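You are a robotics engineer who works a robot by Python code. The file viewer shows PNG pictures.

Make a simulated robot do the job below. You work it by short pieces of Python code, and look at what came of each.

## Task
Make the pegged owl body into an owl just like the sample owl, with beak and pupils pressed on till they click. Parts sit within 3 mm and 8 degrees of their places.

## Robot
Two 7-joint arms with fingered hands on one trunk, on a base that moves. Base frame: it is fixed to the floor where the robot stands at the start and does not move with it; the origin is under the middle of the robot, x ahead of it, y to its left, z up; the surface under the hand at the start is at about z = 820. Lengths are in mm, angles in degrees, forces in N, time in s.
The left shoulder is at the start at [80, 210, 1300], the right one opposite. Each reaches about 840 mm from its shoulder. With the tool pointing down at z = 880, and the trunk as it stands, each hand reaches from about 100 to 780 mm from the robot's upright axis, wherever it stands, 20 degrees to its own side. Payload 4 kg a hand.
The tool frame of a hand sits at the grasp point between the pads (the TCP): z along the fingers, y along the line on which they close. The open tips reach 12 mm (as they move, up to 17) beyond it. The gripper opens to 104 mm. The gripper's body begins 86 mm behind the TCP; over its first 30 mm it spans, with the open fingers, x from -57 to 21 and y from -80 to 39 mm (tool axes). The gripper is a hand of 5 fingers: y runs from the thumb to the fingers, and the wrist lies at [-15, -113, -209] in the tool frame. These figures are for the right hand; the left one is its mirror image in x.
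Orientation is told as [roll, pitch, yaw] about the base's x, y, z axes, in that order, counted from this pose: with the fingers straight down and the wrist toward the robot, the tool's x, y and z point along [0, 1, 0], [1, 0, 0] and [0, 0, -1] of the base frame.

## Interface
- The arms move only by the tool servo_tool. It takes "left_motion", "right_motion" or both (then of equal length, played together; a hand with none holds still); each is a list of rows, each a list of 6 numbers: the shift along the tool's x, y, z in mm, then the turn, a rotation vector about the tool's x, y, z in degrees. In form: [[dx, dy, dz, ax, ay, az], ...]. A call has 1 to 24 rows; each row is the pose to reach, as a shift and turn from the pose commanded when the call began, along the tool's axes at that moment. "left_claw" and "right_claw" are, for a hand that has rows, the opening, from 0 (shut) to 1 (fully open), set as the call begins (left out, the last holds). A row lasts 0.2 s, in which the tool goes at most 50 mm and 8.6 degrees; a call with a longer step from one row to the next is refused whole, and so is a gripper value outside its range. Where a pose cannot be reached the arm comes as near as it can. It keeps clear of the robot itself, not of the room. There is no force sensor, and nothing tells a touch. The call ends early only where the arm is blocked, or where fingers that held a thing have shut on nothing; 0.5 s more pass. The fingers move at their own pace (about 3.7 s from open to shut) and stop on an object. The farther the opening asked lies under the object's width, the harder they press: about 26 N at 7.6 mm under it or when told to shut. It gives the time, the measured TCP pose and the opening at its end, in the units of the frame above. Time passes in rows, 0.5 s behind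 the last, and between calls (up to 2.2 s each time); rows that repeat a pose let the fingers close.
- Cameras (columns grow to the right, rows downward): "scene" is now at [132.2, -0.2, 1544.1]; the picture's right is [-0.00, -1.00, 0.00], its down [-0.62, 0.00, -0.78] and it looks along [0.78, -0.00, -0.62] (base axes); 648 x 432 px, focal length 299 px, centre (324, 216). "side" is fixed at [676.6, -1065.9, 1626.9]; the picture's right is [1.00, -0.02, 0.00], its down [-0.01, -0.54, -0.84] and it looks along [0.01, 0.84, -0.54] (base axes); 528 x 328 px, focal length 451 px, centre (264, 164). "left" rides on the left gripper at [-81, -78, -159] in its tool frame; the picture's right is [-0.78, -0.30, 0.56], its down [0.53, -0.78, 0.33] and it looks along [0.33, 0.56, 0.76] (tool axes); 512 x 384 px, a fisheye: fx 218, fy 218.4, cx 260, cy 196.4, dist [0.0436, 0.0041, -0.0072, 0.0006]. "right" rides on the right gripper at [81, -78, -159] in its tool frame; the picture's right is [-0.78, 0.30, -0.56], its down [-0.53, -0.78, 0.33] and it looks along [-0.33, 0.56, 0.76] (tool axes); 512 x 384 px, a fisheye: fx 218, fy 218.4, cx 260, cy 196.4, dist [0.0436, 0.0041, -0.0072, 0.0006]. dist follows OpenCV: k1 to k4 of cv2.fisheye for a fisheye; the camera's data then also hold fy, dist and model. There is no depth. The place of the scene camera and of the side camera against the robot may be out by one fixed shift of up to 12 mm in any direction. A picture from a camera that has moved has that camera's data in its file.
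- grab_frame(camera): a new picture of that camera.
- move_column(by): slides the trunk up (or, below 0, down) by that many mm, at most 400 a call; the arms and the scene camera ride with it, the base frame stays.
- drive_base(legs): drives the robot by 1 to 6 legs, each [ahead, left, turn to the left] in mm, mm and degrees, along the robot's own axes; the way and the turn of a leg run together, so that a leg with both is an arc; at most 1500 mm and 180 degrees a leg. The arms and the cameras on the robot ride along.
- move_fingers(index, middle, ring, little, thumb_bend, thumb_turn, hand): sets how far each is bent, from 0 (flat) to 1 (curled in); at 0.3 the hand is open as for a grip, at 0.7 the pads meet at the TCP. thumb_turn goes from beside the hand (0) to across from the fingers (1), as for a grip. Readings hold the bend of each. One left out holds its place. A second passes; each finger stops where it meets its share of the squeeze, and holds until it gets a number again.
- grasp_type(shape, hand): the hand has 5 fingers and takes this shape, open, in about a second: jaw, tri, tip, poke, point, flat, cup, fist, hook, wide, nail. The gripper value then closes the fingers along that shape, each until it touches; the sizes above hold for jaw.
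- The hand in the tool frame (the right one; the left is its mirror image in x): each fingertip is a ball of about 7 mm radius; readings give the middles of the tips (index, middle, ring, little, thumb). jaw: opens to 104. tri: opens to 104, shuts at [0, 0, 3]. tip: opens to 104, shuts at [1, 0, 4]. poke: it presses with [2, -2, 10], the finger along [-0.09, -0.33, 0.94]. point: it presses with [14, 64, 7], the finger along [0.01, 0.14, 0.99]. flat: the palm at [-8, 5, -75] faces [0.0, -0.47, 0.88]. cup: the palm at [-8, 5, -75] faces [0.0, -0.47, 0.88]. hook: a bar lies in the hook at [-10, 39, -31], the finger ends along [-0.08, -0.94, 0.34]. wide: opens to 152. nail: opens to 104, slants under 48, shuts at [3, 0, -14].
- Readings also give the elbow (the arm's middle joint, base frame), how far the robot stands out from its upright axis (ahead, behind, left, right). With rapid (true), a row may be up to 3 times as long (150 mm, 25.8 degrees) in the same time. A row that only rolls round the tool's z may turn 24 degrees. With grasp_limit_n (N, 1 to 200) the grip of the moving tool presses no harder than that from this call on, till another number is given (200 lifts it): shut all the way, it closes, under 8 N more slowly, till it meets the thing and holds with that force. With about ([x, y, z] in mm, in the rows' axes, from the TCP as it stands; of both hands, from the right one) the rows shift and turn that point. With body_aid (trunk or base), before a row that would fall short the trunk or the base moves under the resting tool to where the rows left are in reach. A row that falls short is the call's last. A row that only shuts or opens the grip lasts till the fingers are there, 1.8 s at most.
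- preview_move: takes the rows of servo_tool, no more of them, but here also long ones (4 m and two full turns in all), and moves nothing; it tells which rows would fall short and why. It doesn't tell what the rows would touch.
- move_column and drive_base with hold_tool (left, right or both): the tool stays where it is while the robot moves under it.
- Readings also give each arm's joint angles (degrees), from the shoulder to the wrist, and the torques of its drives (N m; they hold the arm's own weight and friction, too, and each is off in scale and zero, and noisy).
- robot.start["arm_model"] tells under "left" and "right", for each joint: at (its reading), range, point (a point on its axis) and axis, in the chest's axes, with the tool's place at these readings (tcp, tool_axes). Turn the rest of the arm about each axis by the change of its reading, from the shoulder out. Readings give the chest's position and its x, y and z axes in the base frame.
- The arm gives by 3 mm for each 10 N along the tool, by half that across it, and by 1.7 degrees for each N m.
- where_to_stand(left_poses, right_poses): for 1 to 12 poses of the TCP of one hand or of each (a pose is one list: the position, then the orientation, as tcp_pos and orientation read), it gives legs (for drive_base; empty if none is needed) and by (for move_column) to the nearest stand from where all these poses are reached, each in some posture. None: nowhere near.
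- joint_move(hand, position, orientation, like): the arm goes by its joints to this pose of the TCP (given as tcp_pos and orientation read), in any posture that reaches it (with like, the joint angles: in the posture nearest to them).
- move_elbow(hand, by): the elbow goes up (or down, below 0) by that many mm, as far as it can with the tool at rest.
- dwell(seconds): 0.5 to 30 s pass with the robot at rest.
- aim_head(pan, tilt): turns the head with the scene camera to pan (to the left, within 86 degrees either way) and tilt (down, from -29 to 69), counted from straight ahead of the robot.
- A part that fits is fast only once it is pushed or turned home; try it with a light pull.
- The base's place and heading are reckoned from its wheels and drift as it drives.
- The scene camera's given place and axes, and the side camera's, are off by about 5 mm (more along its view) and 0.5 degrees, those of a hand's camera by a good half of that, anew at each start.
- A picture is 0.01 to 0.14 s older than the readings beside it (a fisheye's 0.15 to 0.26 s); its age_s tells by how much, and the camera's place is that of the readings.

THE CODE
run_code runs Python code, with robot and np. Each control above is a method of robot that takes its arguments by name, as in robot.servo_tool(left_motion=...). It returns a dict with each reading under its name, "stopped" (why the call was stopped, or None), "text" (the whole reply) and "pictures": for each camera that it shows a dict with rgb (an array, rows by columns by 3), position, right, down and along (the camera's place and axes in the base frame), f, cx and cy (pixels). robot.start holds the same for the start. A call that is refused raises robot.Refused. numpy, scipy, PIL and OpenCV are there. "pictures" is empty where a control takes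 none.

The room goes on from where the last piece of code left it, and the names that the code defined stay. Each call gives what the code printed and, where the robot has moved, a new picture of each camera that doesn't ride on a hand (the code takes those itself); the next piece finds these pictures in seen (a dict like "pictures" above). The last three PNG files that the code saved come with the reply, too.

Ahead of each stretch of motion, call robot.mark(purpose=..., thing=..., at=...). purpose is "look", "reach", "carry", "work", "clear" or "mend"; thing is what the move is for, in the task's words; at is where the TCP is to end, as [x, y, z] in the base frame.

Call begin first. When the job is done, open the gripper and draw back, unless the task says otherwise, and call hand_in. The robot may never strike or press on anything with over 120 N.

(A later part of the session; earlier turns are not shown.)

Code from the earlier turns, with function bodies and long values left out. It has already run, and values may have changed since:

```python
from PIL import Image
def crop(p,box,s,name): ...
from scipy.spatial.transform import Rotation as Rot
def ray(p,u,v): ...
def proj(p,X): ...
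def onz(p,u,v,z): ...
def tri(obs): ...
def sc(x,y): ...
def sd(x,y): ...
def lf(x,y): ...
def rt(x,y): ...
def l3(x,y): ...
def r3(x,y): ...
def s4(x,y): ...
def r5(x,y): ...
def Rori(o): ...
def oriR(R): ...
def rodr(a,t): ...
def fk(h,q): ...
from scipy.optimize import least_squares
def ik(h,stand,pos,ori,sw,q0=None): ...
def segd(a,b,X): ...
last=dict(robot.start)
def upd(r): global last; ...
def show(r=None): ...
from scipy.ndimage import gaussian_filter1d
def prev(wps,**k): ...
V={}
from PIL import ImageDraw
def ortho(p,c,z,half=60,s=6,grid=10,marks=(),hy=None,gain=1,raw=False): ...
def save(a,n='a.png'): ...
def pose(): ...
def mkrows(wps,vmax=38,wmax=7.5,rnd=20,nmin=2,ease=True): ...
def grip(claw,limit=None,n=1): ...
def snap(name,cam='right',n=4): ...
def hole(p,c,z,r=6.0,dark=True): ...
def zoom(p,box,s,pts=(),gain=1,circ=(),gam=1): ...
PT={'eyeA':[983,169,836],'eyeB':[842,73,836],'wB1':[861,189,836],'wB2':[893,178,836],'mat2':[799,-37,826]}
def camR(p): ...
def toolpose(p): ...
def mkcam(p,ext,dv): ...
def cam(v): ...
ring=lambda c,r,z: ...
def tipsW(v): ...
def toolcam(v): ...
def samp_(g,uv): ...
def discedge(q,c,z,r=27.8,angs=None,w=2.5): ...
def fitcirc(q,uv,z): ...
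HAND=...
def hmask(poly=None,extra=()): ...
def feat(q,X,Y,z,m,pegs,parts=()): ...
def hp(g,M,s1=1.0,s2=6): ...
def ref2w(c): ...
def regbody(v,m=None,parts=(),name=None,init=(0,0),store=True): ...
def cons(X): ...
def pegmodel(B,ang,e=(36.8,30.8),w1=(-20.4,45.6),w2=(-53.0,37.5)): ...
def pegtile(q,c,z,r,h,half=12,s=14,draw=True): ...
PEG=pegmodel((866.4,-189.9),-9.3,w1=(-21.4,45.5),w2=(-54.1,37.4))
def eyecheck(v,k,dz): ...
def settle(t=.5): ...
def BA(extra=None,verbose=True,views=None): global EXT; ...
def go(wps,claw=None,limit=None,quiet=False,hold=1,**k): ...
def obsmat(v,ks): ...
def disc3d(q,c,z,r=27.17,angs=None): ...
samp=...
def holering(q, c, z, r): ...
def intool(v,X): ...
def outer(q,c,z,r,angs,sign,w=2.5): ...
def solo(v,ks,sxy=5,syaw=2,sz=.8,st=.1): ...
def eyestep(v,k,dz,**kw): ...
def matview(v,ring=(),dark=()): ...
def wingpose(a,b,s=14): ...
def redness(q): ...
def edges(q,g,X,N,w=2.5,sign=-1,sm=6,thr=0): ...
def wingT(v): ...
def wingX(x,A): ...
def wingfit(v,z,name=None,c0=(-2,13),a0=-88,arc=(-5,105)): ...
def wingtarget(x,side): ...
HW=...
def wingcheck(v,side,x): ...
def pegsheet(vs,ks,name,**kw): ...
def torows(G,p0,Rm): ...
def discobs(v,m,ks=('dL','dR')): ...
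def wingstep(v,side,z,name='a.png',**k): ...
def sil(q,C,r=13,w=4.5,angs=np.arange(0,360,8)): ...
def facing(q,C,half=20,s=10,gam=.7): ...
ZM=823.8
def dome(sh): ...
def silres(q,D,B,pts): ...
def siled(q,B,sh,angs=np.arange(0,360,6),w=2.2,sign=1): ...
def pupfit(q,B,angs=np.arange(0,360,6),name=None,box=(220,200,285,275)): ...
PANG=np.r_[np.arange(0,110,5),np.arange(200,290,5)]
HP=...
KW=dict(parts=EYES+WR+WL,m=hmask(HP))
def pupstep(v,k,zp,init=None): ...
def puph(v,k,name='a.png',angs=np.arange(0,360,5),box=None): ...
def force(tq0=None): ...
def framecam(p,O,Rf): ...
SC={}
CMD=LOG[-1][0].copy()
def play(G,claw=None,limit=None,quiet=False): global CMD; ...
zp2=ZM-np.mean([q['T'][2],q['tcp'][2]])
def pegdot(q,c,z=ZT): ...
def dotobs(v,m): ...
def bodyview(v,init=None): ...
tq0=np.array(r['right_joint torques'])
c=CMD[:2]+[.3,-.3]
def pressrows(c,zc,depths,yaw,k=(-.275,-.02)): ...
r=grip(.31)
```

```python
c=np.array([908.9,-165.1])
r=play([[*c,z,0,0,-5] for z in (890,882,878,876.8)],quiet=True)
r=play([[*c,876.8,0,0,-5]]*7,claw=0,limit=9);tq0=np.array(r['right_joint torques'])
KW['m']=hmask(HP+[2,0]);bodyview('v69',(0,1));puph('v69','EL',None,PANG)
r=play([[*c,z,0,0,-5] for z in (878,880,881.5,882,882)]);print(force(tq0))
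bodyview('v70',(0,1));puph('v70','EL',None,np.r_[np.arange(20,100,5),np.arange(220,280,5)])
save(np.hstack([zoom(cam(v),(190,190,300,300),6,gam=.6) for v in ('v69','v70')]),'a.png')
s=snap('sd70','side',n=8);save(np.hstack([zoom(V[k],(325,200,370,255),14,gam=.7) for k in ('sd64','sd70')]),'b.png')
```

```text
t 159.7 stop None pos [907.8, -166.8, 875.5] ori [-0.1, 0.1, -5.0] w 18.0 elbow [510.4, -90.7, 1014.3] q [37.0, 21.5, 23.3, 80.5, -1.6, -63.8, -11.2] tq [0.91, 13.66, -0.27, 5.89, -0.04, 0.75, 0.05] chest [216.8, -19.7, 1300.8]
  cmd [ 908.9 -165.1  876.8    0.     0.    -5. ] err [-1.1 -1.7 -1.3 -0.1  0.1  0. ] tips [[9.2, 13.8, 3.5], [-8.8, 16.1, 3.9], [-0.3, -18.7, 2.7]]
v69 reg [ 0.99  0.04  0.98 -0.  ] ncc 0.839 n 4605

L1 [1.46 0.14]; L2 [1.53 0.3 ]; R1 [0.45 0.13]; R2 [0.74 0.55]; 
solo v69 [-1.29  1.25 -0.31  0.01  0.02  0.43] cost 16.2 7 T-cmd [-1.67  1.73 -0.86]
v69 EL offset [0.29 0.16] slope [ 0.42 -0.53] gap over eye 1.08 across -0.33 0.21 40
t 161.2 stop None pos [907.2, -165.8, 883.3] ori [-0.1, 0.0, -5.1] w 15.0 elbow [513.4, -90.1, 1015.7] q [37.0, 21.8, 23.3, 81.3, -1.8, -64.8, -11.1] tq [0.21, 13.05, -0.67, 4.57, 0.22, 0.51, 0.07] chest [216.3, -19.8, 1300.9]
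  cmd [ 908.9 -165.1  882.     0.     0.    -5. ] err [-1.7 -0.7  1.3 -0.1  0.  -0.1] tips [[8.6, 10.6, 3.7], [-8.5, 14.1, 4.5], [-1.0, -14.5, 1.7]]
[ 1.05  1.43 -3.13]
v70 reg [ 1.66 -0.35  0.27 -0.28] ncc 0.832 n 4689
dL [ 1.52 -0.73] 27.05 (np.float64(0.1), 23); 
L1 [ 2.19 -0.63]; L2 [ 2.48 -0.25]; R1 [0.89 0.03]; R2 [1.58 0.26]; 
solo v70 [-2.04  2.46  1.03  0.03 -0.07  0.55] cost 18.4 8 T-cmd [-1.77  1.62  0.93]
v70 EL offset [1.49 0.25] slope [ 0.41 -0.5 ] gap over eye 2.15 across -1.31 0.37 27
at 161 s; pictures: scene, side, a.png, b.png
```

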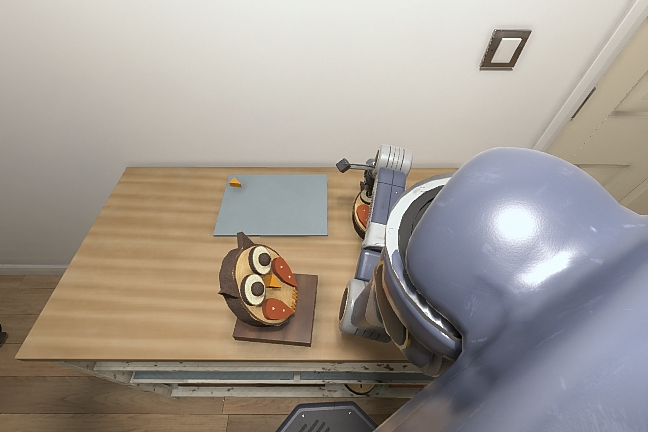

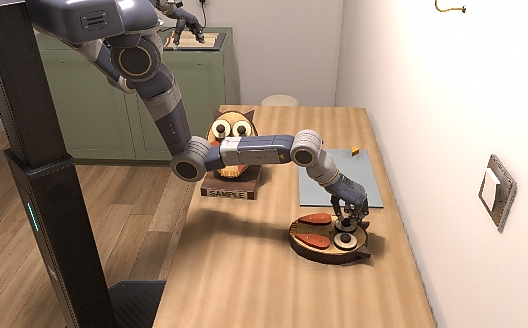

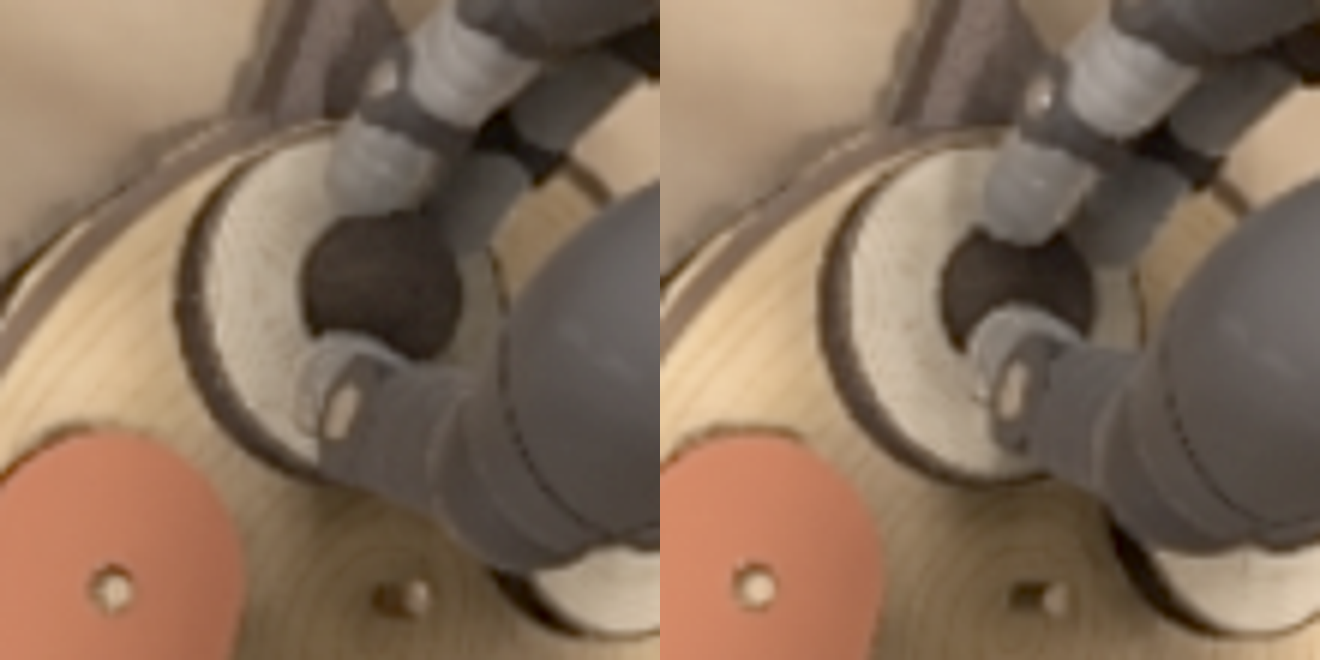

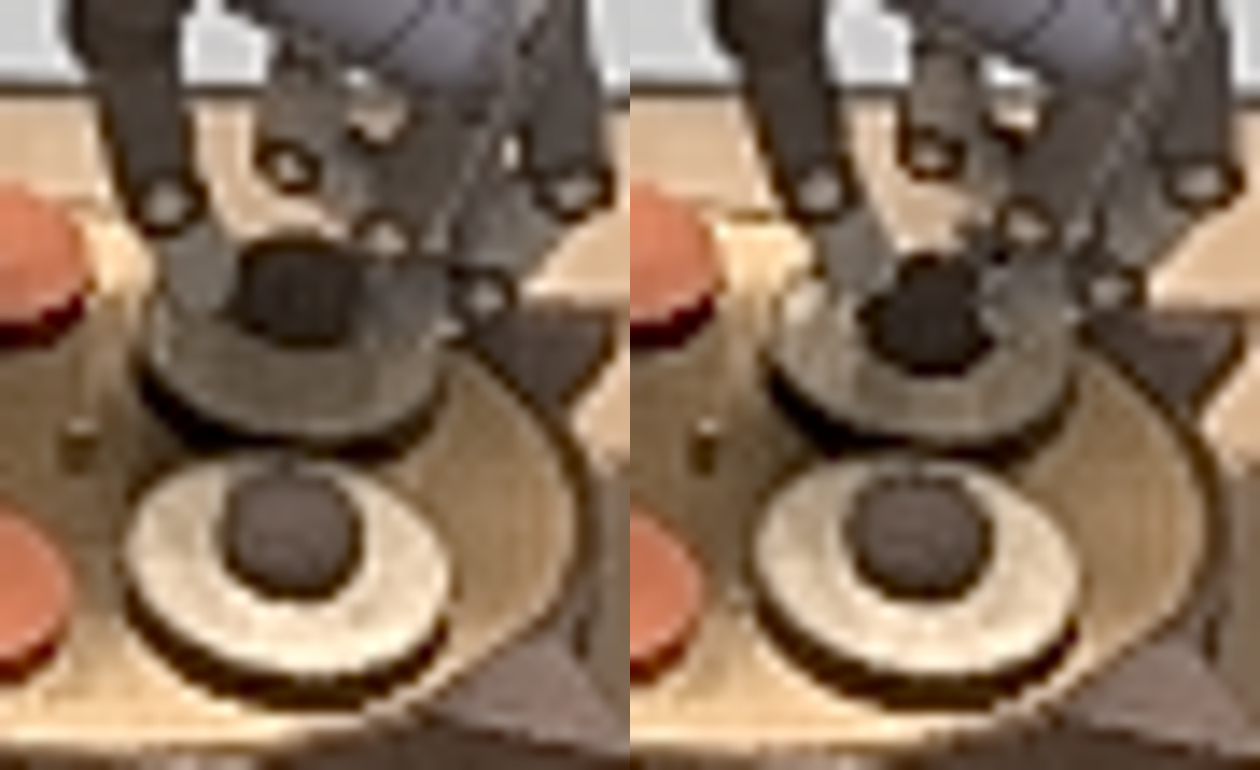

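```python
def prism(x,sh):
    # x: hole x,y, base z, direction of the tip (deg), two tilts; sh: half width, length, height, hole from base
    w,L,H,h=sh;V2=np.array([[-h,w],[-h,-w],[L-h,0]]);R=Rot.from_euler('zxy',x[3:6],degrees=True).as_matrix()
    return x[:3]+np.r_[np.c_[V2,np.zeros(3)],np.c_[V2,np.full(3,H)]]@R.T
def visedges(q,Vx):
    o=q['position'];E=[(3,4),(4,5),(5,3)];c=Vx.mean(0)
    for i,j in [(0,1),(1,2),(2,0)]:
        n=np.cross(Vx[j]-Vx[i],Vx[i+3]-Vx[i]);n/=np.linalg.norm(n);n*=np.sign(n@(Vx[i]-c));d=o-Vx[i]
        if n@d/np.linalg.norm(d)>.17: E+=[(i,j),(i,i+3),(j,j+3)]
        elif n@d>0: E.remove((i+3,j+3))
    return list(set(E))
def prismedges(q,Vx,m=None,w=2.0,thr=1.5):
    out=[];a=q['rgb'].astype(float)
    for i,j in visedges(q,Vx):
        L=np.linalg.norm(proj(q,Vx[i])-proj(q,Vx[j]))
        if L<5: continue
        s_=np.linspace(2.2/L,1-2.2/L,int(L));X=Vx[i]+s_[:,None]*(Vx[j]-Vx[i]);uv=proj(q,X);d=uv[-1]-uv[0];n=np.array([-d[1],d[0]])/np.linalg.norm(d)
        tt=np.arange(-w,w+.01,.05);U=uv[:,None]+tt[None,:,None]*n
        g=np.sqrt(sum(np.gradient(gaussian_filter1d(samp_(a[...,c],U),5,axis=1),.05,axis=1)**2 for c in range(3)));k=g.argmax(1)
        for a_,kk in enumerate(k):
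            u=U[a_,kk]
            if 3<kk<len(tt)-4 and g[a_,kk]>thr and (m is None or m[int(round(uv[a_,1])),int(round(uv[a_,0]))]): out.append((i,j,u,ray(q,*u)[1]))
    return out
def prismres(q,Vx,ed):
    o=q['position'];I=np.array([e[0] for e in ed]);J=np.array([e[1] for e in ed]);D=np.array([e[3] for e in ed]);n=np.cross(Vx[I]-o,Vx[J]-o);n/=np.linalg.norm(n,axis=1)[:,None];return (n*D).sum(1)*218
def prismshow(q,Vx,ed,half=28,s=10,gam=.8):
    u=proj(q,Vx.mean(0)).astype(int);box=(u[0]-half,u[1]-half,u[0]+half,u[1]+half);im=Image.fromarray(zoom(q,box,s,gam=gam));d=ImageDraw.Draw(im)
    for i,j in set(visedges(q,Vx)+[(3,4),(4,5),(5,3)]): d.line([tuple((proj(q,Vx[k])+.5-box[:2])*s) for k in (i,j)],fill=(0,120,255))
    for e in ed: a,b=(e[2]+.5-box[:2])*s;d.ellipse([a-1,b-1,a+1,b+1],fill=(0,255,0))
    return np.array(im)
vs=['v16','v17','v26','v27','v4','v15'];x=np.array([1000.5,244.5,-121.,13,33.5,16])
for w in (3,2,1.5):
    mk=lambda x:prism(np.r_[x[:2],ZM,x[2],0,0],np.r_[x[3:6],10]);ed={v:prismedges(cam(v),mk(x),w=w) for v in vs};cs={v:cam(v) for v in vs}
    s=least_squares(lambda x:np.concatenate([prismres(cs[v],mk(x),ed[v]) for v in vs]),x,loss='cauchy',f_scale=.3);x=s.x;print(x,np.median(np.abs(s.fun)))
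BX=x.copy();ims=[prismshow(cam(v),mk(x),ed[v],s=8) for v in ('v16','v26','v4')];save(np.hstack(ims),'a.png')
x=np.array([0,0,1.,180])
for w in (2.5,1.8,1.3):
    mk2=lambda x:prism(np.r_[x,0,0],np.r_[BX[3:6],10]);ed={n:prismedges(SC[n],mk2(x),w=w) for n in SC}
    s=least_squares(lambda x:np.concatenate([prismres(SC[n],mk2(x),ed[n]) for n in SC]),x,loss='cauchy',f_scale=.3);x=s.x;print('sample',x,np.median(np.abs(s.fun)))
save(np.hstack([prismshow(SC[n],mk2(x),ed[n],half=18,s=18) for n in SC]),'b.png')
Bp=ref2w(PEG['B']);u_=np.array([np.cos(np.radians(-9.3)),np.sin(np.radians(-9.3))]);print({k:((ref2w(PEG[k])-Bp)[:2]@u_).round(2) for k in PEG})
def ptile(v,h): return pegtile(cam(v),Bp,PT['b0'][2],3,h,half=9,s=16)
save(np.hstack([ptile(v,8) for v in ('v43','v55','v8','v31','v64')]),'c.png')
```

```text
[1000.94  244.37 -120.55   13.1    35.12   16.49] 0.15001875680370402
[1000.93  244.37 -120.55   13.1    35.13   16.5 ] 0.14782140469996197
[1000.93  244.37 -120.55   13.1    35.14   16.5 ] 0.14741709392864877
sample [ -0.83   0.03   0.75 180.99] 0.24662074780732035
sample [ -0.79   0.2    0.87 181.19] 0.18118258202146054
sample [ -0.82   0.19   0.85 181.07] 0.15113456175277118
{'EL': np.float64(37.31), 'ER': np.float64(37.08), 'B': np.float64(0.0), 'L1': np.float64(-21.57), 'R1': np.float64(-21.53), 'L2': np.float64(-54.5), 'R2': np.float64(-54.46)}
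at 161 s; pictures: a.png, b.png, c.png
```

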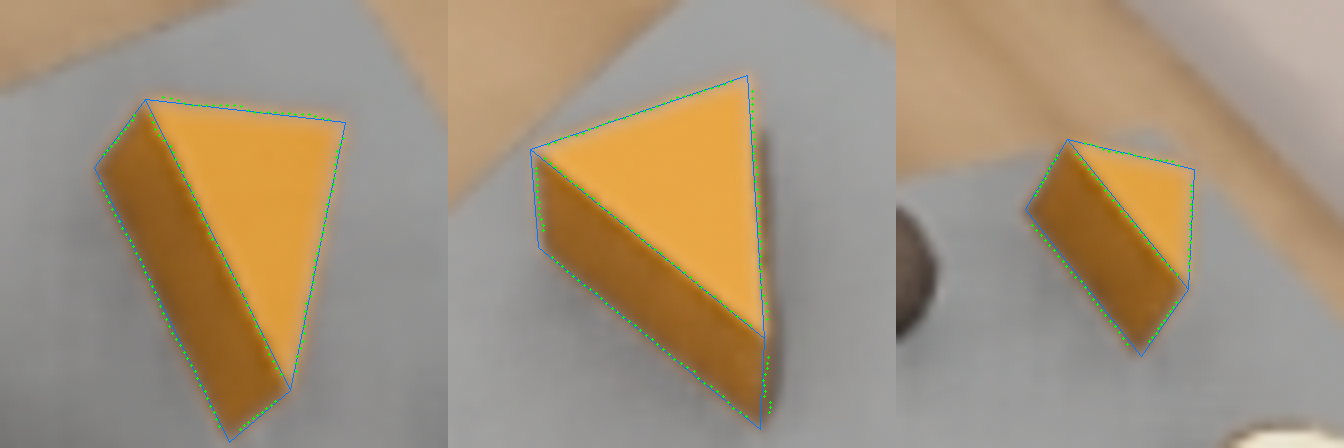

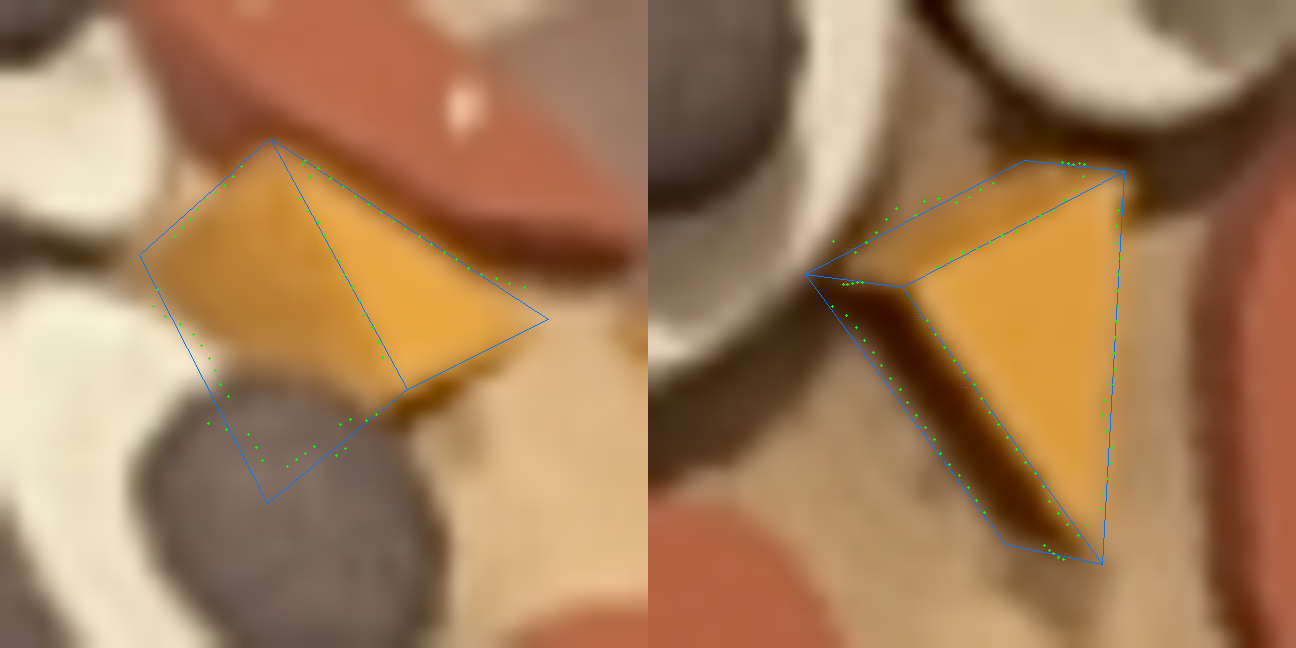

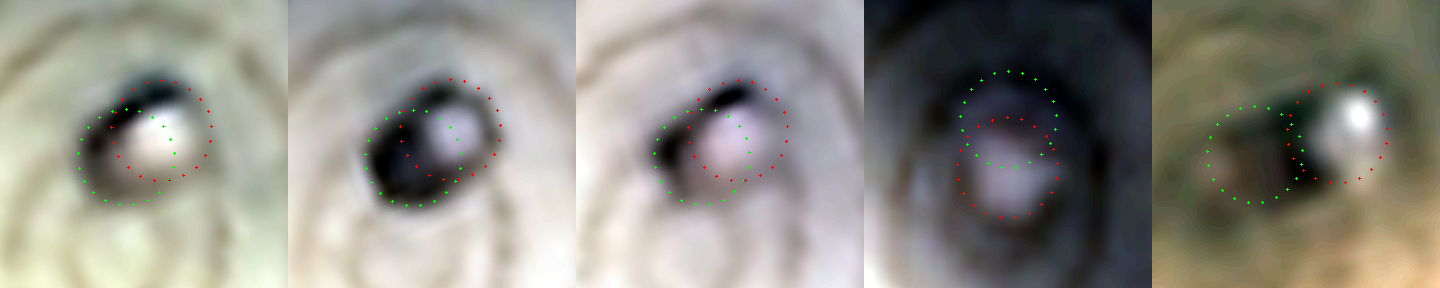

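```python
BSH=np.r_[BX[3:6],9.1];dirb=np.array([np.cos(np.radians(BX[2])),np.sin(np.radians(BX[2]))]);BH=BX[:2]-.9*dirb;tb=BH+4*dirb;yb=BX[2]+90;print(tb,yb)
for st,p_ in [((214,-22,45.2,1370),[tb[0]-8,tb[1]-272,960]),((218,120,45.2,1370),[tb[0]-4,tb[1]-130,960]),((220,180,45.2,1370),[tb[0]-2,tb[1]-70,960]),((222,250,45.2,1370),[*tb,960]),((222,250,45.2,1370),[*tb,900]),((222,250,45.2,1370),[*tb,842])]:
    for sw in (-12,0): q_,d_,E,W=ik('right',st,p_,[0,0,yb],sw);print(st[1],p_[2],sw,q_.round(),round(d_),E.round(),round(segd(E,W,samp)))
robot.mark(purpose='clear',thing='pupil',at=[909,-165,952])
r=grip(.33)
r=upd(robot.move_column(by=70));show(r);CMD[2]+=70;print(np.array(r['right_tcp_pos'])-CMD[:3])
robot.mark(purpose='reach',thing='beak',at=[*tb,843])
r=upd(robot.grasp_type(shape='tip',hand='right'));show(r);print(r['right_fingertips'],np.array(r['right_tcp_pos'])-CMD[:3])
snap('v71');crop(V['v71'],(0,0,512,384),2,'c.png')
print(prev([([tb[0]-6,tb[1]-272,962],yb)]))
```

```text
[999.35 241.7 ] -30.549320336798928
-22 960 -12 [ 22.  42.  16.  51. -37. -65.  46.] 524 [ 591.  -34. 1136.] 182
-22 960 0 [ 30.  42.  -0.  51. -28. -68.  51.] 524 [ 598.  -64. 1133.] 196
120 960 -12 [ 22.  42.  16.  51. -37. -65.  46.] 524 [ 595.  108. 1136.] 105
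120 960 0 [ 30.  42.  -0.  51. -28. -68.  51.] 524 [ 602.   78. 1133.] 109
180 960 -12 [ 22.  42.  16.  51. -37. -65.  46.] 524 [ 597.  168. 1136.] 108
180 960 0 [ 30.  42.  -0.  51. -28. -68.  51.] 524 [ 604.  138. 1133.] 100
250 960 -12 [ 22.  42.  16.  51. -37. -65.  46.] 524 [ 599.  238. 1136.] 128
250 960 0 [ 30.  42.  -0.  51. -28. -68.  51.] 524 [ 606.  208. 1133.] 115
250 900 -12 [ 24.  42.  16.  40. -40. -56.  53.] 550 [ 599.  232. 1134.] 124
250 900 0 [ 30.  41.  -0.  40. -31. -58.  57.] 550 [ 605.  207. 1132.] 114
250 842 -12 [ 27.  45.  14.  24. -46. -45.  64.] 580 [ 614.  227. 1145.] 129
250 842 0 [ 30.  45.  -0.  24. -36. -47.  66.] 580 [ 618.  211. 1143.] 122
t 162.7 stop None pos [906.3, -165.3, 881.6] ori [-0.1, 0.1, -5.0] w 35.4 elbow [511.4, -91.4, 1013.9] q [37.0, 21.7, 23.3, 81.2, -1.8, -64.8, -11.1] tq [0.45, 14.39, -0.56, 5.92, 0.22, 0.96, 0.07] chest [216.7, -19.8, 1300.8]
  cmd [ 908.9 -165.1  882.     0.     0.    -5. ] err [-2.6 -0.2 -0.4 -0.1  0.1  0. ] tips [[7.6, 24.2, 4.3], [-8.7, 24.3, 3.9], [-0.1, -26.6, 2.8]]
t 164.1 stop None pos [908.6, -164.3, 951.0] ori [0.0, 0.2, -5.1] w 35.5 elbow [511.8, -95.8, 1084.5] q [37.9, 21.6, 22.0, 81.0, -1.5, -64.7, -10.7] tq [0.28, 14.97, -0.62, 6.11, 0.11, 0.85, 0.1] chest [217.3, -21.0, 1370.4]
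[-0.3  0.8 -1. ]
t 165.0 stop None pos [907.5, -165.8, 951.9] ori [-0.1, 0.1, -5.1] w 95.9 elbow [511.8, -95.8, 1084.5] q [37.9, 21.6, 22.0, 81.1, -1.5, -64.8, -10.7] tq [0.49, 14.23, -0.55, 5.85, 0.2, 0.93, 0.07] chest [217.5, -20.9, 1370.4]
[[1.3, 57.5, 3.2], [-9.0, -3.3, -45.2], [-25.2, -7.1, -55.7], [-37.8, -7.5, -62.0], [0.2, -58.1, 1.7]] [-1.4 -0.7 -0.1]
every row is in reach
right fingertips at the last pose, as now bent (base frame): [[1041.0, -60.0, 959.0], [983.0, -36.0, 1008.0], [972.0, -48.0, 1018.0], [966.0, -58.0, 1024.0], [939.0, 0.0, 960.0]]
at 165 s; pictures: scene, side, c.png
```

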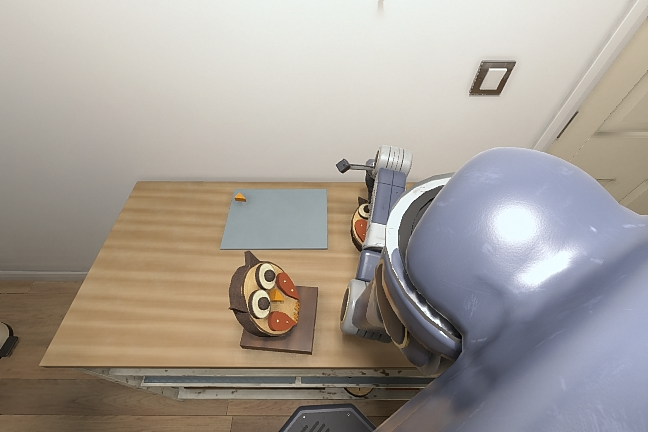

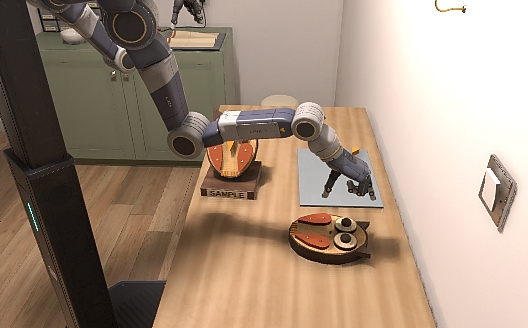

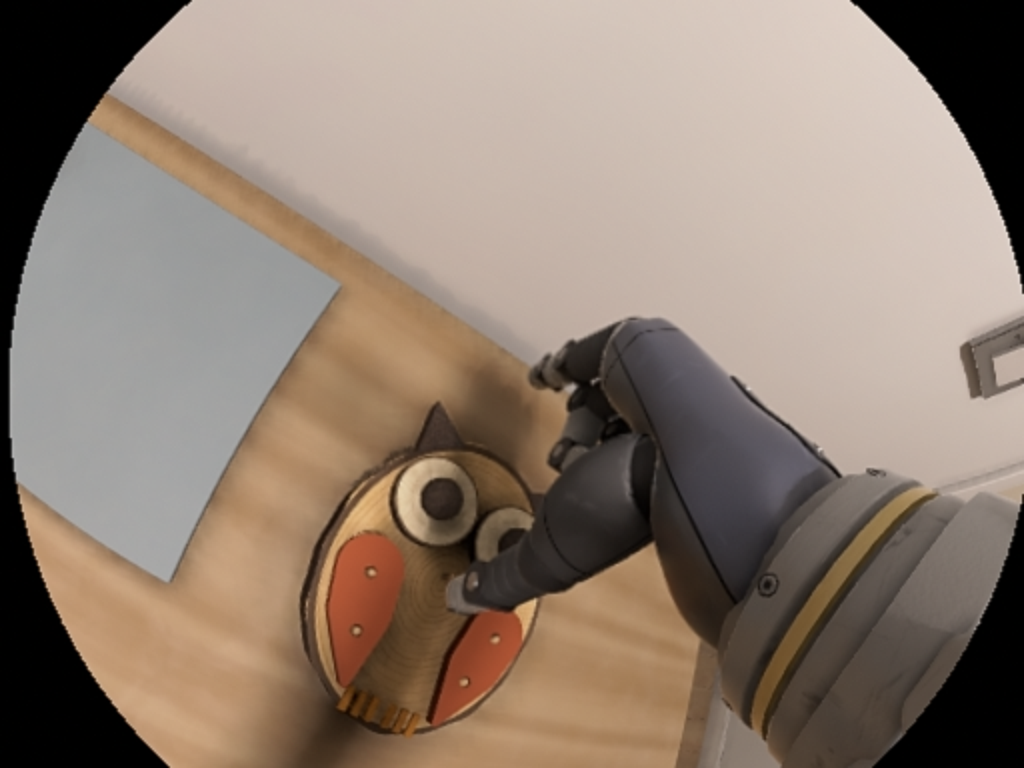

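```python
wl=np.array([onz(cam('v26'),u/2,v/2,820) for u,v in [(160,63),(400,205),(560,320)]]);print(wl)
if wl[:,0].min()>1072:
    r=go([([tb[0]-6,tb[1]-272,962],yb)],claw=.33,hold=0)
    E=np.array(last['right_elbow']);W=CMD[:3]+Rori(CMD[3:])@[-15,-113,-209];print('least clearance on the way',min(segd(E+[0,dy,0],W+[0,dy,0],samp) for dy in range(0,290,10)))
    print(last['robot x, y, heading'])
```

```text
[[1090.89  357.07  820.  ]
 [1080.1   169.32  820.  ]
 [1069.61   49.89  820.  ]]
at 165 s; pictures: none, as the robot has not moved
```

```python
r=go([([975,tb[1]-268,965],yb)],claw=.33,hold=0)
E=np.array(last['right_elbow']);W=CMD[:3]+Rori(CMD[3:])@[-15,-113,-209];cl=min(segd(E+[dy*.055,dy,0],W+[dy*.055,dy,0],samp) for dy in range(0,290,10));print('least clearance on the way',cl)
def drive(dx,dy):
    global CMD
    b0=np.array(last['robot x, y, heading']);h=np.radians(b0[2]);leg=[dx*np.cos(h)+dy*np.sin(h),-dx*np.sin(h)+dy*np.cos(h),0]
    r=upd(robot.drive_base(legs=[[float(a) for a in leg]]));b1=np.array(r['robot x, y, heading']);da=b1[2]-b0[2]
    CMD=np.r_[b1[:2]+rodr([0,0,1],np.radians(da))[:2,:2]@(CMD[:2]-b0[:2]),CMD[2:5],CMD[5]+da];show(r);print(b0,b1,'err',np.r_[r['right_tcp_pos'],r['right_orientation']]-CMD)
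snap('sdA','side')
if cl>85:
    drive(15,270)
    snap('v72');crop(V['v72'],(0,0,512,384),2,'c.png')
```

```text
t 166.8 stop None pos [973.3, -26.0, 966.8] ori [0.0, 0.2, -30.3] w 32.5 elbow [573.5, -32.4, 1124.5] q [20.0, 39.1, 17.2, 58.5, -35.7, -68.6, 44.3] tq [0.45, 18.24, -0.95, 5.92, -0.58, 0.81, 0.03] chest [217.0, -19.5, 1369.9]
  cmd [975.   -26.3  965.     0.     0.   -30.55] err [-1.7   0.3   1.8   0.    0.2   0.25] tips [[0.3, 20.7, 4.1], [-8.6, -4.0, -48.1], [0.2, -22.1, 2.1]]
least clearance on the way 96.64874957204555
t 169.3 stop None pos [991.7, 252.7, 966.0] ori [-0.1, 0.1, -30.1] w 35.6 elbow [593.9, 243.8, 1124.6] q [20.0, 39.1, 17.2, 58.5, -35.6, -68.5, 44.2] tq [0.55, 18.39, -0.79, 5.92, -0.57, 0.6, 0.02] chest [235.4, 257.5, 1371.7]
[214.8 -22.4  45.2] [235.2 252.9  45.4] err [-3.71  1.05  1.   -0.1   0.1   0.25]
at 169 s; pictures: scene, side, c.png
```

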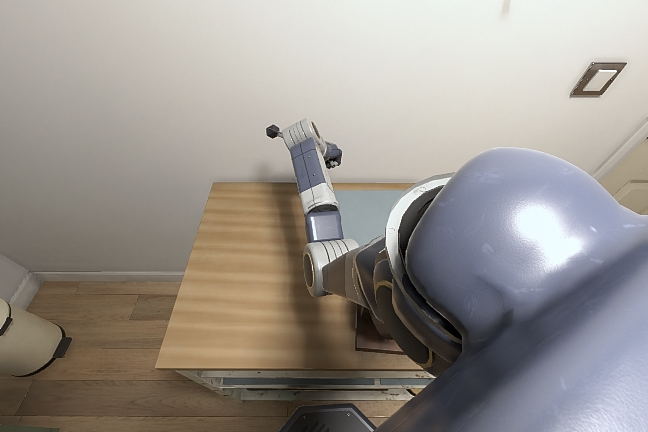

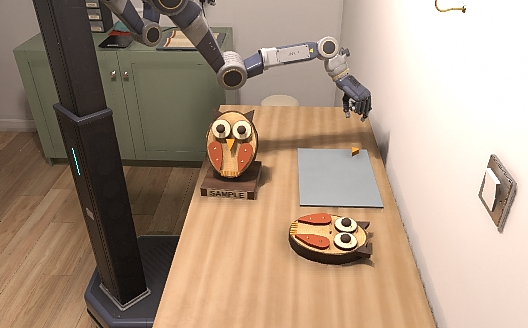

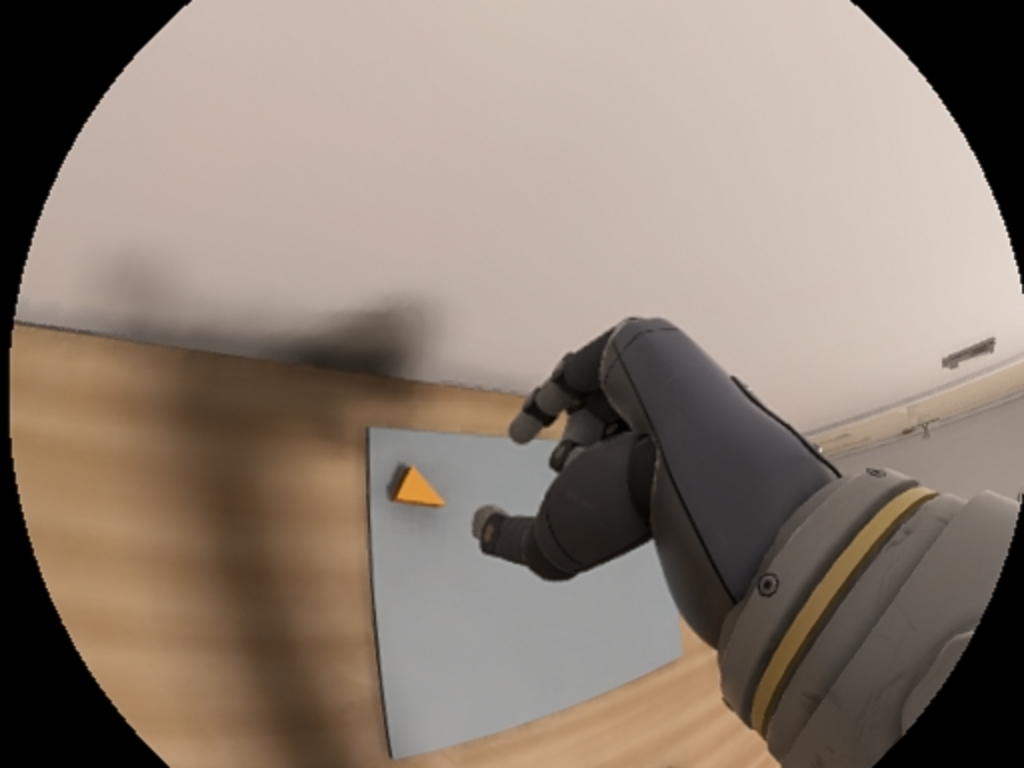

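```python
def beakfit(q,x0,m=None,name=None,ws=(3,2,1.5),free=(0,1,3),prior=None):
    x=np.array(x0,float);free=list(free)
    for w in ws:
        ed=prismedges(q,prism(x,BSH),m,w=w)
        def f(y):
            z=x.copy();z[free]=y;r=prismres(q,prism(z,BSH),ed)
            return r if prior is None else np.r_[r,.3*(z-x0)[free]/np.array(prior)]
        s=least_squares(f,x[free],loss='cauchy',f_scale=.3);x[free]=s.x
    if name: save(prismshow(q,prism(x,BSH),ed,half=36,s=12,gam=.65),name)
    print('beak',x,'med',np.median(np.abs(s.fun)).round(2),len(ed));return x
def beakguess(q,z,ang):
    a=q['rgb'].astype(float);o=(a[...,0]-a[...,2]);u=proj(q,[*BH,z]).astype(int);M=np.zeros_like(o);M[u[1]-30:u[1]+30,u[0]-30:u[0]+30]=1;o*=M;v_,u_=np.nonzero(o>.8*o.max())
    c=onz(q,u_.mean(),v_.mean(),z+16.5);return np.r_[c[:2]-2.6*np.array([np.cos(np.radians(ang)),np.sin(np.radians(ang))]),z,ang,0,0]
q=cam('v72');xb=beakfit(q,beakguess(q,ZM,-120.5),name='a.png')
def beakgrasp(xb):
    y=xb[3]+90;return xb[:2]-(Rori([0,0,y])@[4.5+.6,-1.0,0])[:2],y
t,y=beakgrasp(xb);t=t+[2.3,-.5];print(t,y)
r=play(np.vstack([mkrows([([*t,915],y),([*t,890],y)],vmax=26,rnd=8)[:-2],[[*t,z,0,0,y] for z in (886,876,869,866,865.5,865.5)]]))
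snap('v73');q=cam('v73');xb=beakfit(q,xb,hmask(HAND*0+[0,0],extra=[[(233,252),(250,250),(270,255),(275,235),(330,200),(330,300),(233,285)]]),name='b.png');print(q['T']-CMD[:3],intool('v73',xb[:3]),oriR(q['R']))
```

```text
beak [1003.75  251.81  823.8  -120.39    0.      0.  ] med 0.18 61
[1004.33  246.41] -30.389473166700967
t 171.1 stop None pos [1001.3, 248.1, 866.8] ori [-0.1, 0.2, -30.2] w 35.6 elbow [600.3, 235.1, 1130.5] q [24.0, 40.3, 15.7, 36.9, -41.1, -51.4, 55.9] tq [0.42, 19.8, -0.79, 5.71, -0.72, 0.6, 0.08] chest [234.7, 257.5, 1369.3]
  cmd [1004.33  246.41  865.5     0.      0.    -30.39] err [-3.03  1.69  1.3  -0.1   0.2   0.19] tips [[-0.1, 24.4, 4.2], [-8.8, -3.3, -47.1], [0.0, -25.5, 2.6]]
beak [1004.87  253.12  823.8  -120.49    0.      0.  ] med 0.12 99
[-1.19  1.3   1.39] [ 5.6  -1.17 43.08] [ -0.07   0.08 -30.19]
at 171 s; pictures: scene, side, a.png, b.png
```

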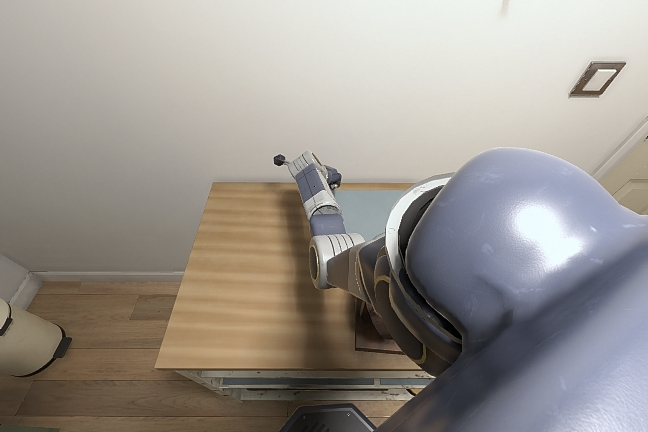

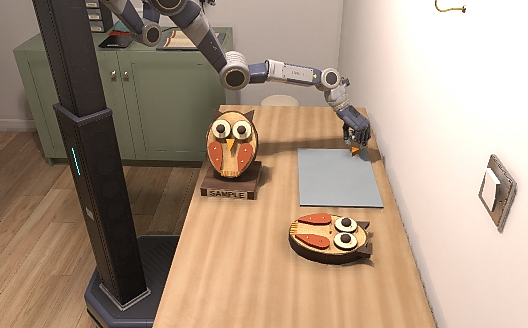

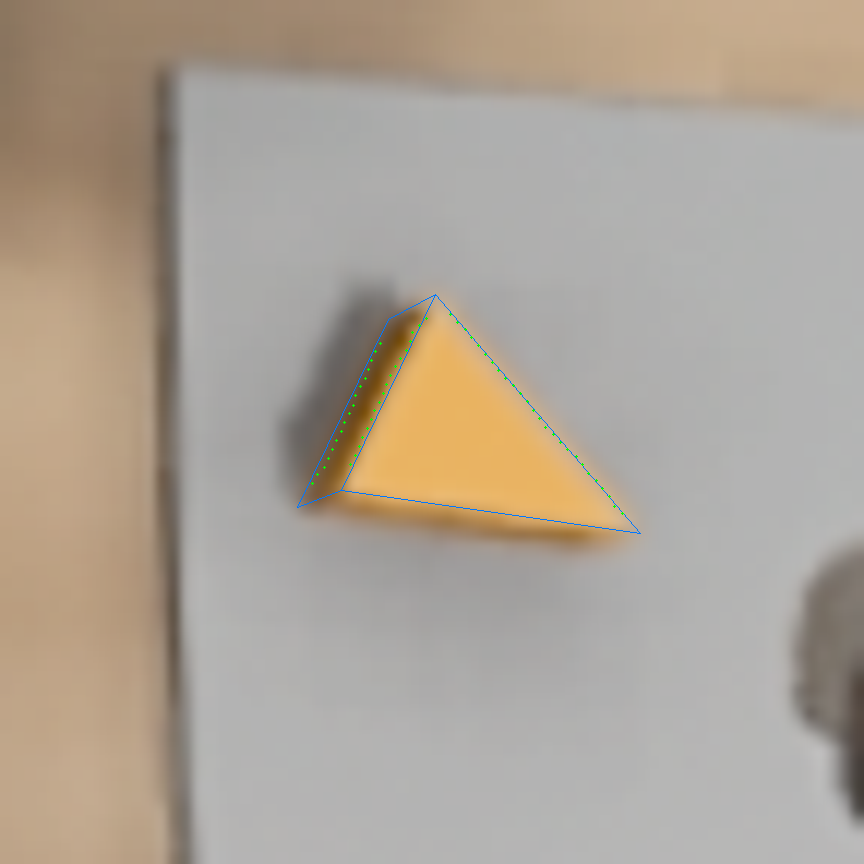

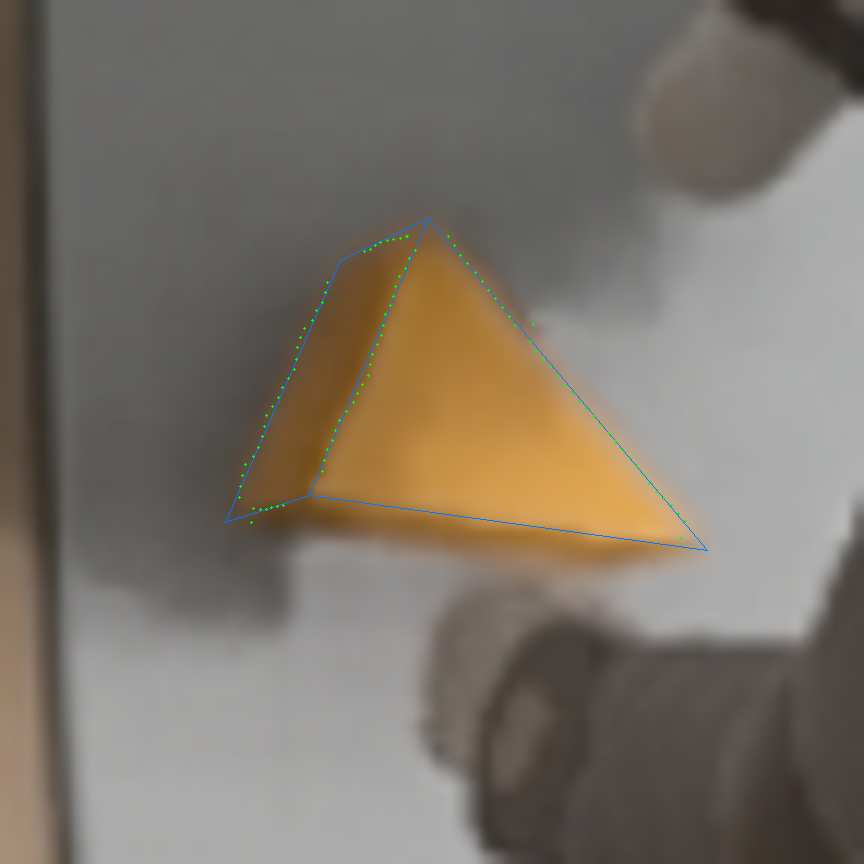

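```python
t=CMD[:2]+[.2,.4];y=CMD[5]-.2
r=play([[*t,z,0,0,y] for z in (860,852,846,843,842,842)])
BM=hmask(HAND*0,extra=[[(233,252),(250,250),(270,255),(275,235),(330,200),(330,300),(233,285)]])
snap('v74');q=cam('v74');xb=beakfit(q,xb,BM,name='b.png');print(q['T'],intool('v74',xb[:3]))
o=intool('v74',xb[:3])
if abs(o[0]-5.3)<2.5 and abs(o[1]+1)<3:
    r=play([CMD.copy()]*10,claw=0,limit=6)
    snap('v75');q=cam('v75');print(q['T']);save(zoom(q,(215,195,295,280),11,gam=.65),'a.png');crop(q,(0,0,512,384),2,'c.png')
```

```text
t 172.7 stop None pos [1002.0, 247.2, 841.8] ori [-0.1, 0.2, -30.1] w 35.6 elbow [611.0, 234.6, 1133.9] q [25.3, 41.7, 14.7, 29.8, -43.8, -47.1, 60.5] tq [0.79, 20.33, -0.79, 5.46, -0.72, 0.51, 0.09] chest [234.8, 257.5, 1369.3]
  cmd [1004.53  246.81  842.      0.      0.    -30.59] err [-2.53  0.39 -0.2  -0.1   0.2   0.49] tips [[-0.1, 24.4, 4.2], [-8.8, -3.3, -47.1], [0.0, -25.5, 2.6]]
beak [1003.32  252.68  823.8  -120.2     0.      0.  ] med 0.24 185
[1000.85  247.41  842.74] [ 5.79 -0.45 18.95]
time: 175.3
left_tcp_pos: [448.2, 777.1, 1194.4]
left_orientation: [0.0, 0.1, 45.2]
left_gripper_width: 103.8
left_shape: jaw
left_bend: [0.3, 0.3, 0.3, 0.3, 0.3, 0.97]
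left_fingertips: [[-6.1, 58.4, 3.1], [11.5, 59.3, 3.9], [27.5, 59.8, -0.1], [42.7, 57.1, -18.8], [0.0, -59.5, 1.5]]
left_joint angles: [6.7, 43.0, -4.0, 106.2, 4.8, -112.0, 0.4]
left_joint torques: [0.78, 10.97, 0.84, 2.89, -0.2, 0.82, 0.12]
left_elbow: [253.9, 610.0, 1137.0]
right_tcp_pos: [1002.1, 247.1, 842.0]
right_orientation: [-0.1, 0.2, -30.1]
right_gripper_width: 0.0
right_shape: tip
right_bend: [0.7, 0.93, 0.95, 0.96, 0.7, 1.0]
right_fingertips: [[1.5, 4.4, 3.6], [-9.2, -4.5, -47.6], [-25.5, -7.1, -56.1], [-36.4, -8.0, -62.1], [-0.4, -8.4, 3.0]]
right_joint angles: [25.3, 41.7, 14.7, 29.8, -43.8, -47.1, 60.5]
right_joint torques: [0.47, 19.77, -0.69, 5.8, -0.67, 0.47, 0.07]
right_elbow: [610.7, 233.7, 1135.8]
right joints allow a turn about the tool's z of: [20.0, -80.0]
trunk travel left (down, up): [-745.0, 95.0]
robot x, y, heading: [235.2, 252.8, 45.3]
stands out: [599.0, 270.0, 281.0, 598.0]
chest position: [234.8, 257.5, 1369.3]
chest axes: [[0.7041, 0.7101, -0.0028], [-0.7101, 0.7041, 0.0006], [0.0024, 0.0016, 1.0]]
head pan, tilt: [-48.0, 52.1]
stopped in row 6 (right hand): the held thing left the tool; the commanded pose is now the measured one
Traceback (most recent call last):
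  File "code90", line 8, in <module>
    r=play([CMD.copy()]*10,claw=0,limit=6)
  File "code71", line 15, in play
    print(r['text']);raise RuntimeError('call ended early')
                     ^^^^^^^^^^^^^^^^^^^^^^^^^^^^^^^^^^^^^^
RuntimeError: call ended early
at 175 s; pictures: scene, side, b.png
```

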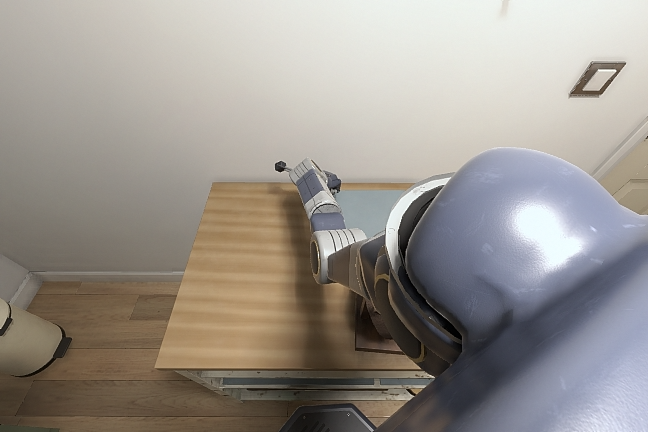

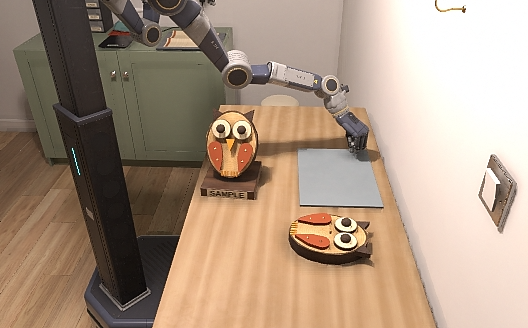

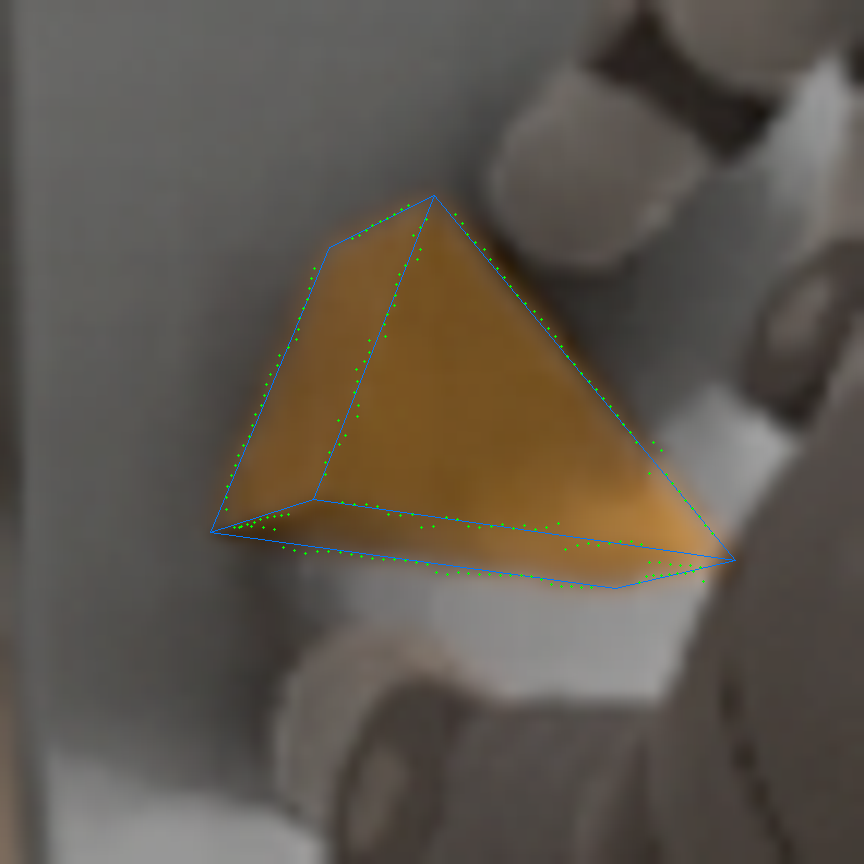

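```python
CMD=np.r_[last['right_tcp_pos'],last['right_orientation']]
print(CMD)
print(last['text'][:1500])
snap('v75')
s=robot.grab_frame(camera='scene'); from PIL import Image
p=s['pictures']['scene']; Image.fromarray(p['rgb']).resize((1296,864),Image.LANCZOS).save('sc75.png')
import inspect
```

```text
[1002.1  247.1  842.    -0.1    0.2  -30.1]
time: 175.3
left_tcp_pos: [448.2, 777.1, 1194.4]
left_orientation: [0.0, 0.1, 45.2]
left_gripper_width: 103.8
left_shape: jaw
left_bend: [0.3, 0.3, 0.3, 0.3, 0.3, 0.97]
left_fingertips: [[-6.1, 58.4, 3.1], [11.5, 59.3, 3.9], [27.5, 59.8, -0.1], [42.7, 57.1, -18.8], [0.0, -59.5, 1.5]]
left_joint angles: [6.7, 43.0, -4.0, 106.2, 4.8, -112.0, 0.4]
left_joint torques: [0.78, 10.97, 0.84, 2.89, -0.2, 0.82, 0.12]
left_elbow: [253.9, 610.0, 1137.0]
right_tcp_pos: [1002.1, 247.1, 842.0]
right_orientation: [-0.1, 0.2, -30.1]
right_gripper_width: 0.0
right_shape: tip
right_bend: [0.7, 0.93, 0.95, 0.96, 0.7, 1.0]
right_fingertips: [[1.5, 4.4, 3.6], [-9.2, -4.5, -47.6], [-25.5, -7.1, -56.1], [-36.4, -8.0, -62.1], [-0.4, -8.4, 3.0]]
right_joint angles: [25.3, 41.7, 14.7, 29.8, -43.8, -47.1, 60.5]
right_joint torques: [0.47, 19.77, -0.69, 5.8, -0.67, 0.47, 0.07]
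right_elbow: [610.7, 233.7, 1135.8]
right joints allow a turn about the tool's z of: [20.0, -80.0]
trunk travel left (down, up): [-745.0, 95.0]
robot x, y, heading: [235.2, 252.8, 45.3]
stands out: [599.0, 270.0, 281.0, 598.0]
chest position: [234.8, 257.5, 1369.3]
chest axes: [[0.7041, 0.7101, -0.0028], [-0.7101, 0.7041, 0.0006], [0.0024, 0.0016, 1.0]]
head pan, tilt: [-48.0, 52.1]
stopped in row 6 (right hand): the held thing left the tool; the commanded pose is now the measured one
at 175 s; pictures: sc75.png
```

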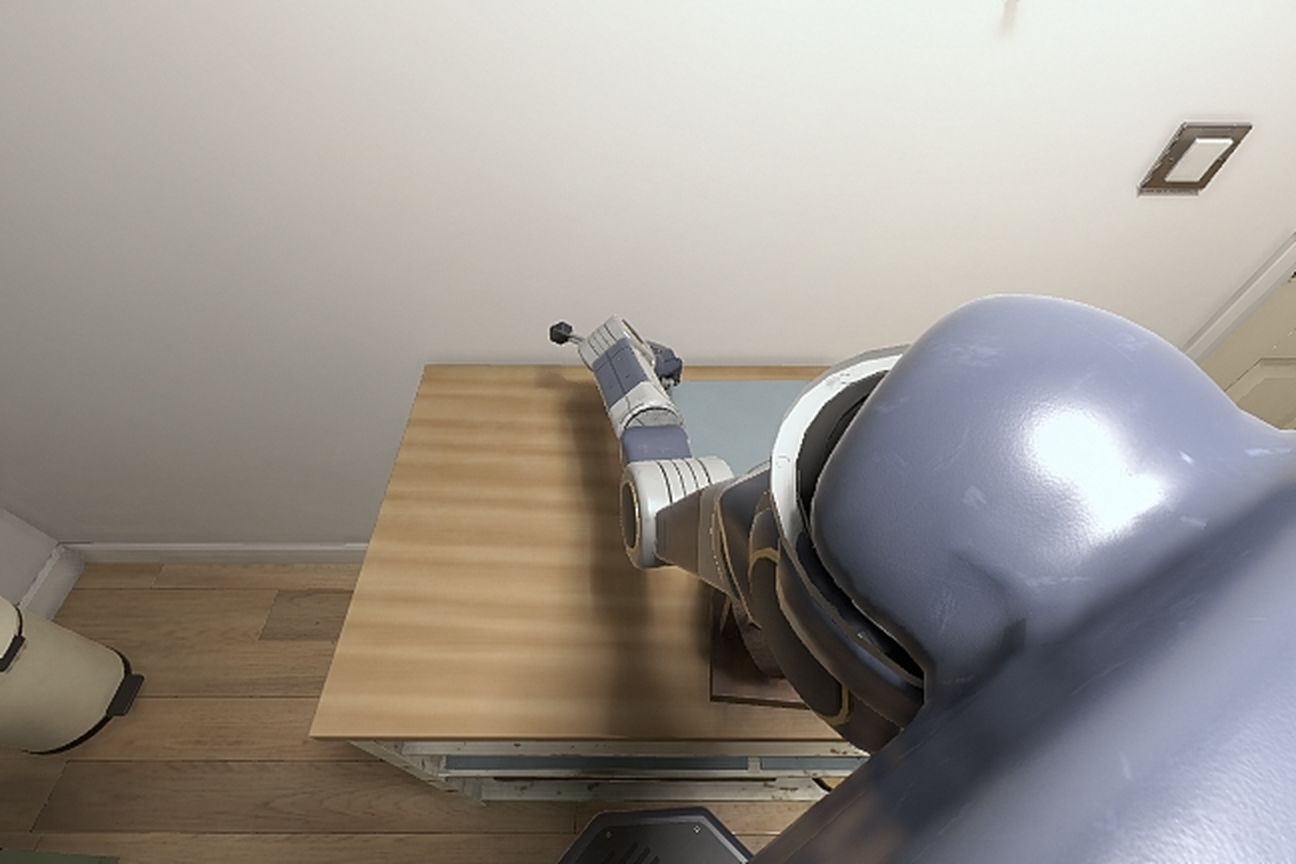

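```python
crop(V['v75'],(0,0,512,384),2,'a.png'); crop(V['v75'],(200,110,360,250),6,'b.png'); print(list(V.keys())[-6:])
```

```text
['v71', 'sdA', 'v72', 'v73', 'v74', 'v75']
at 175 s; pictures: a.png, b.png
```

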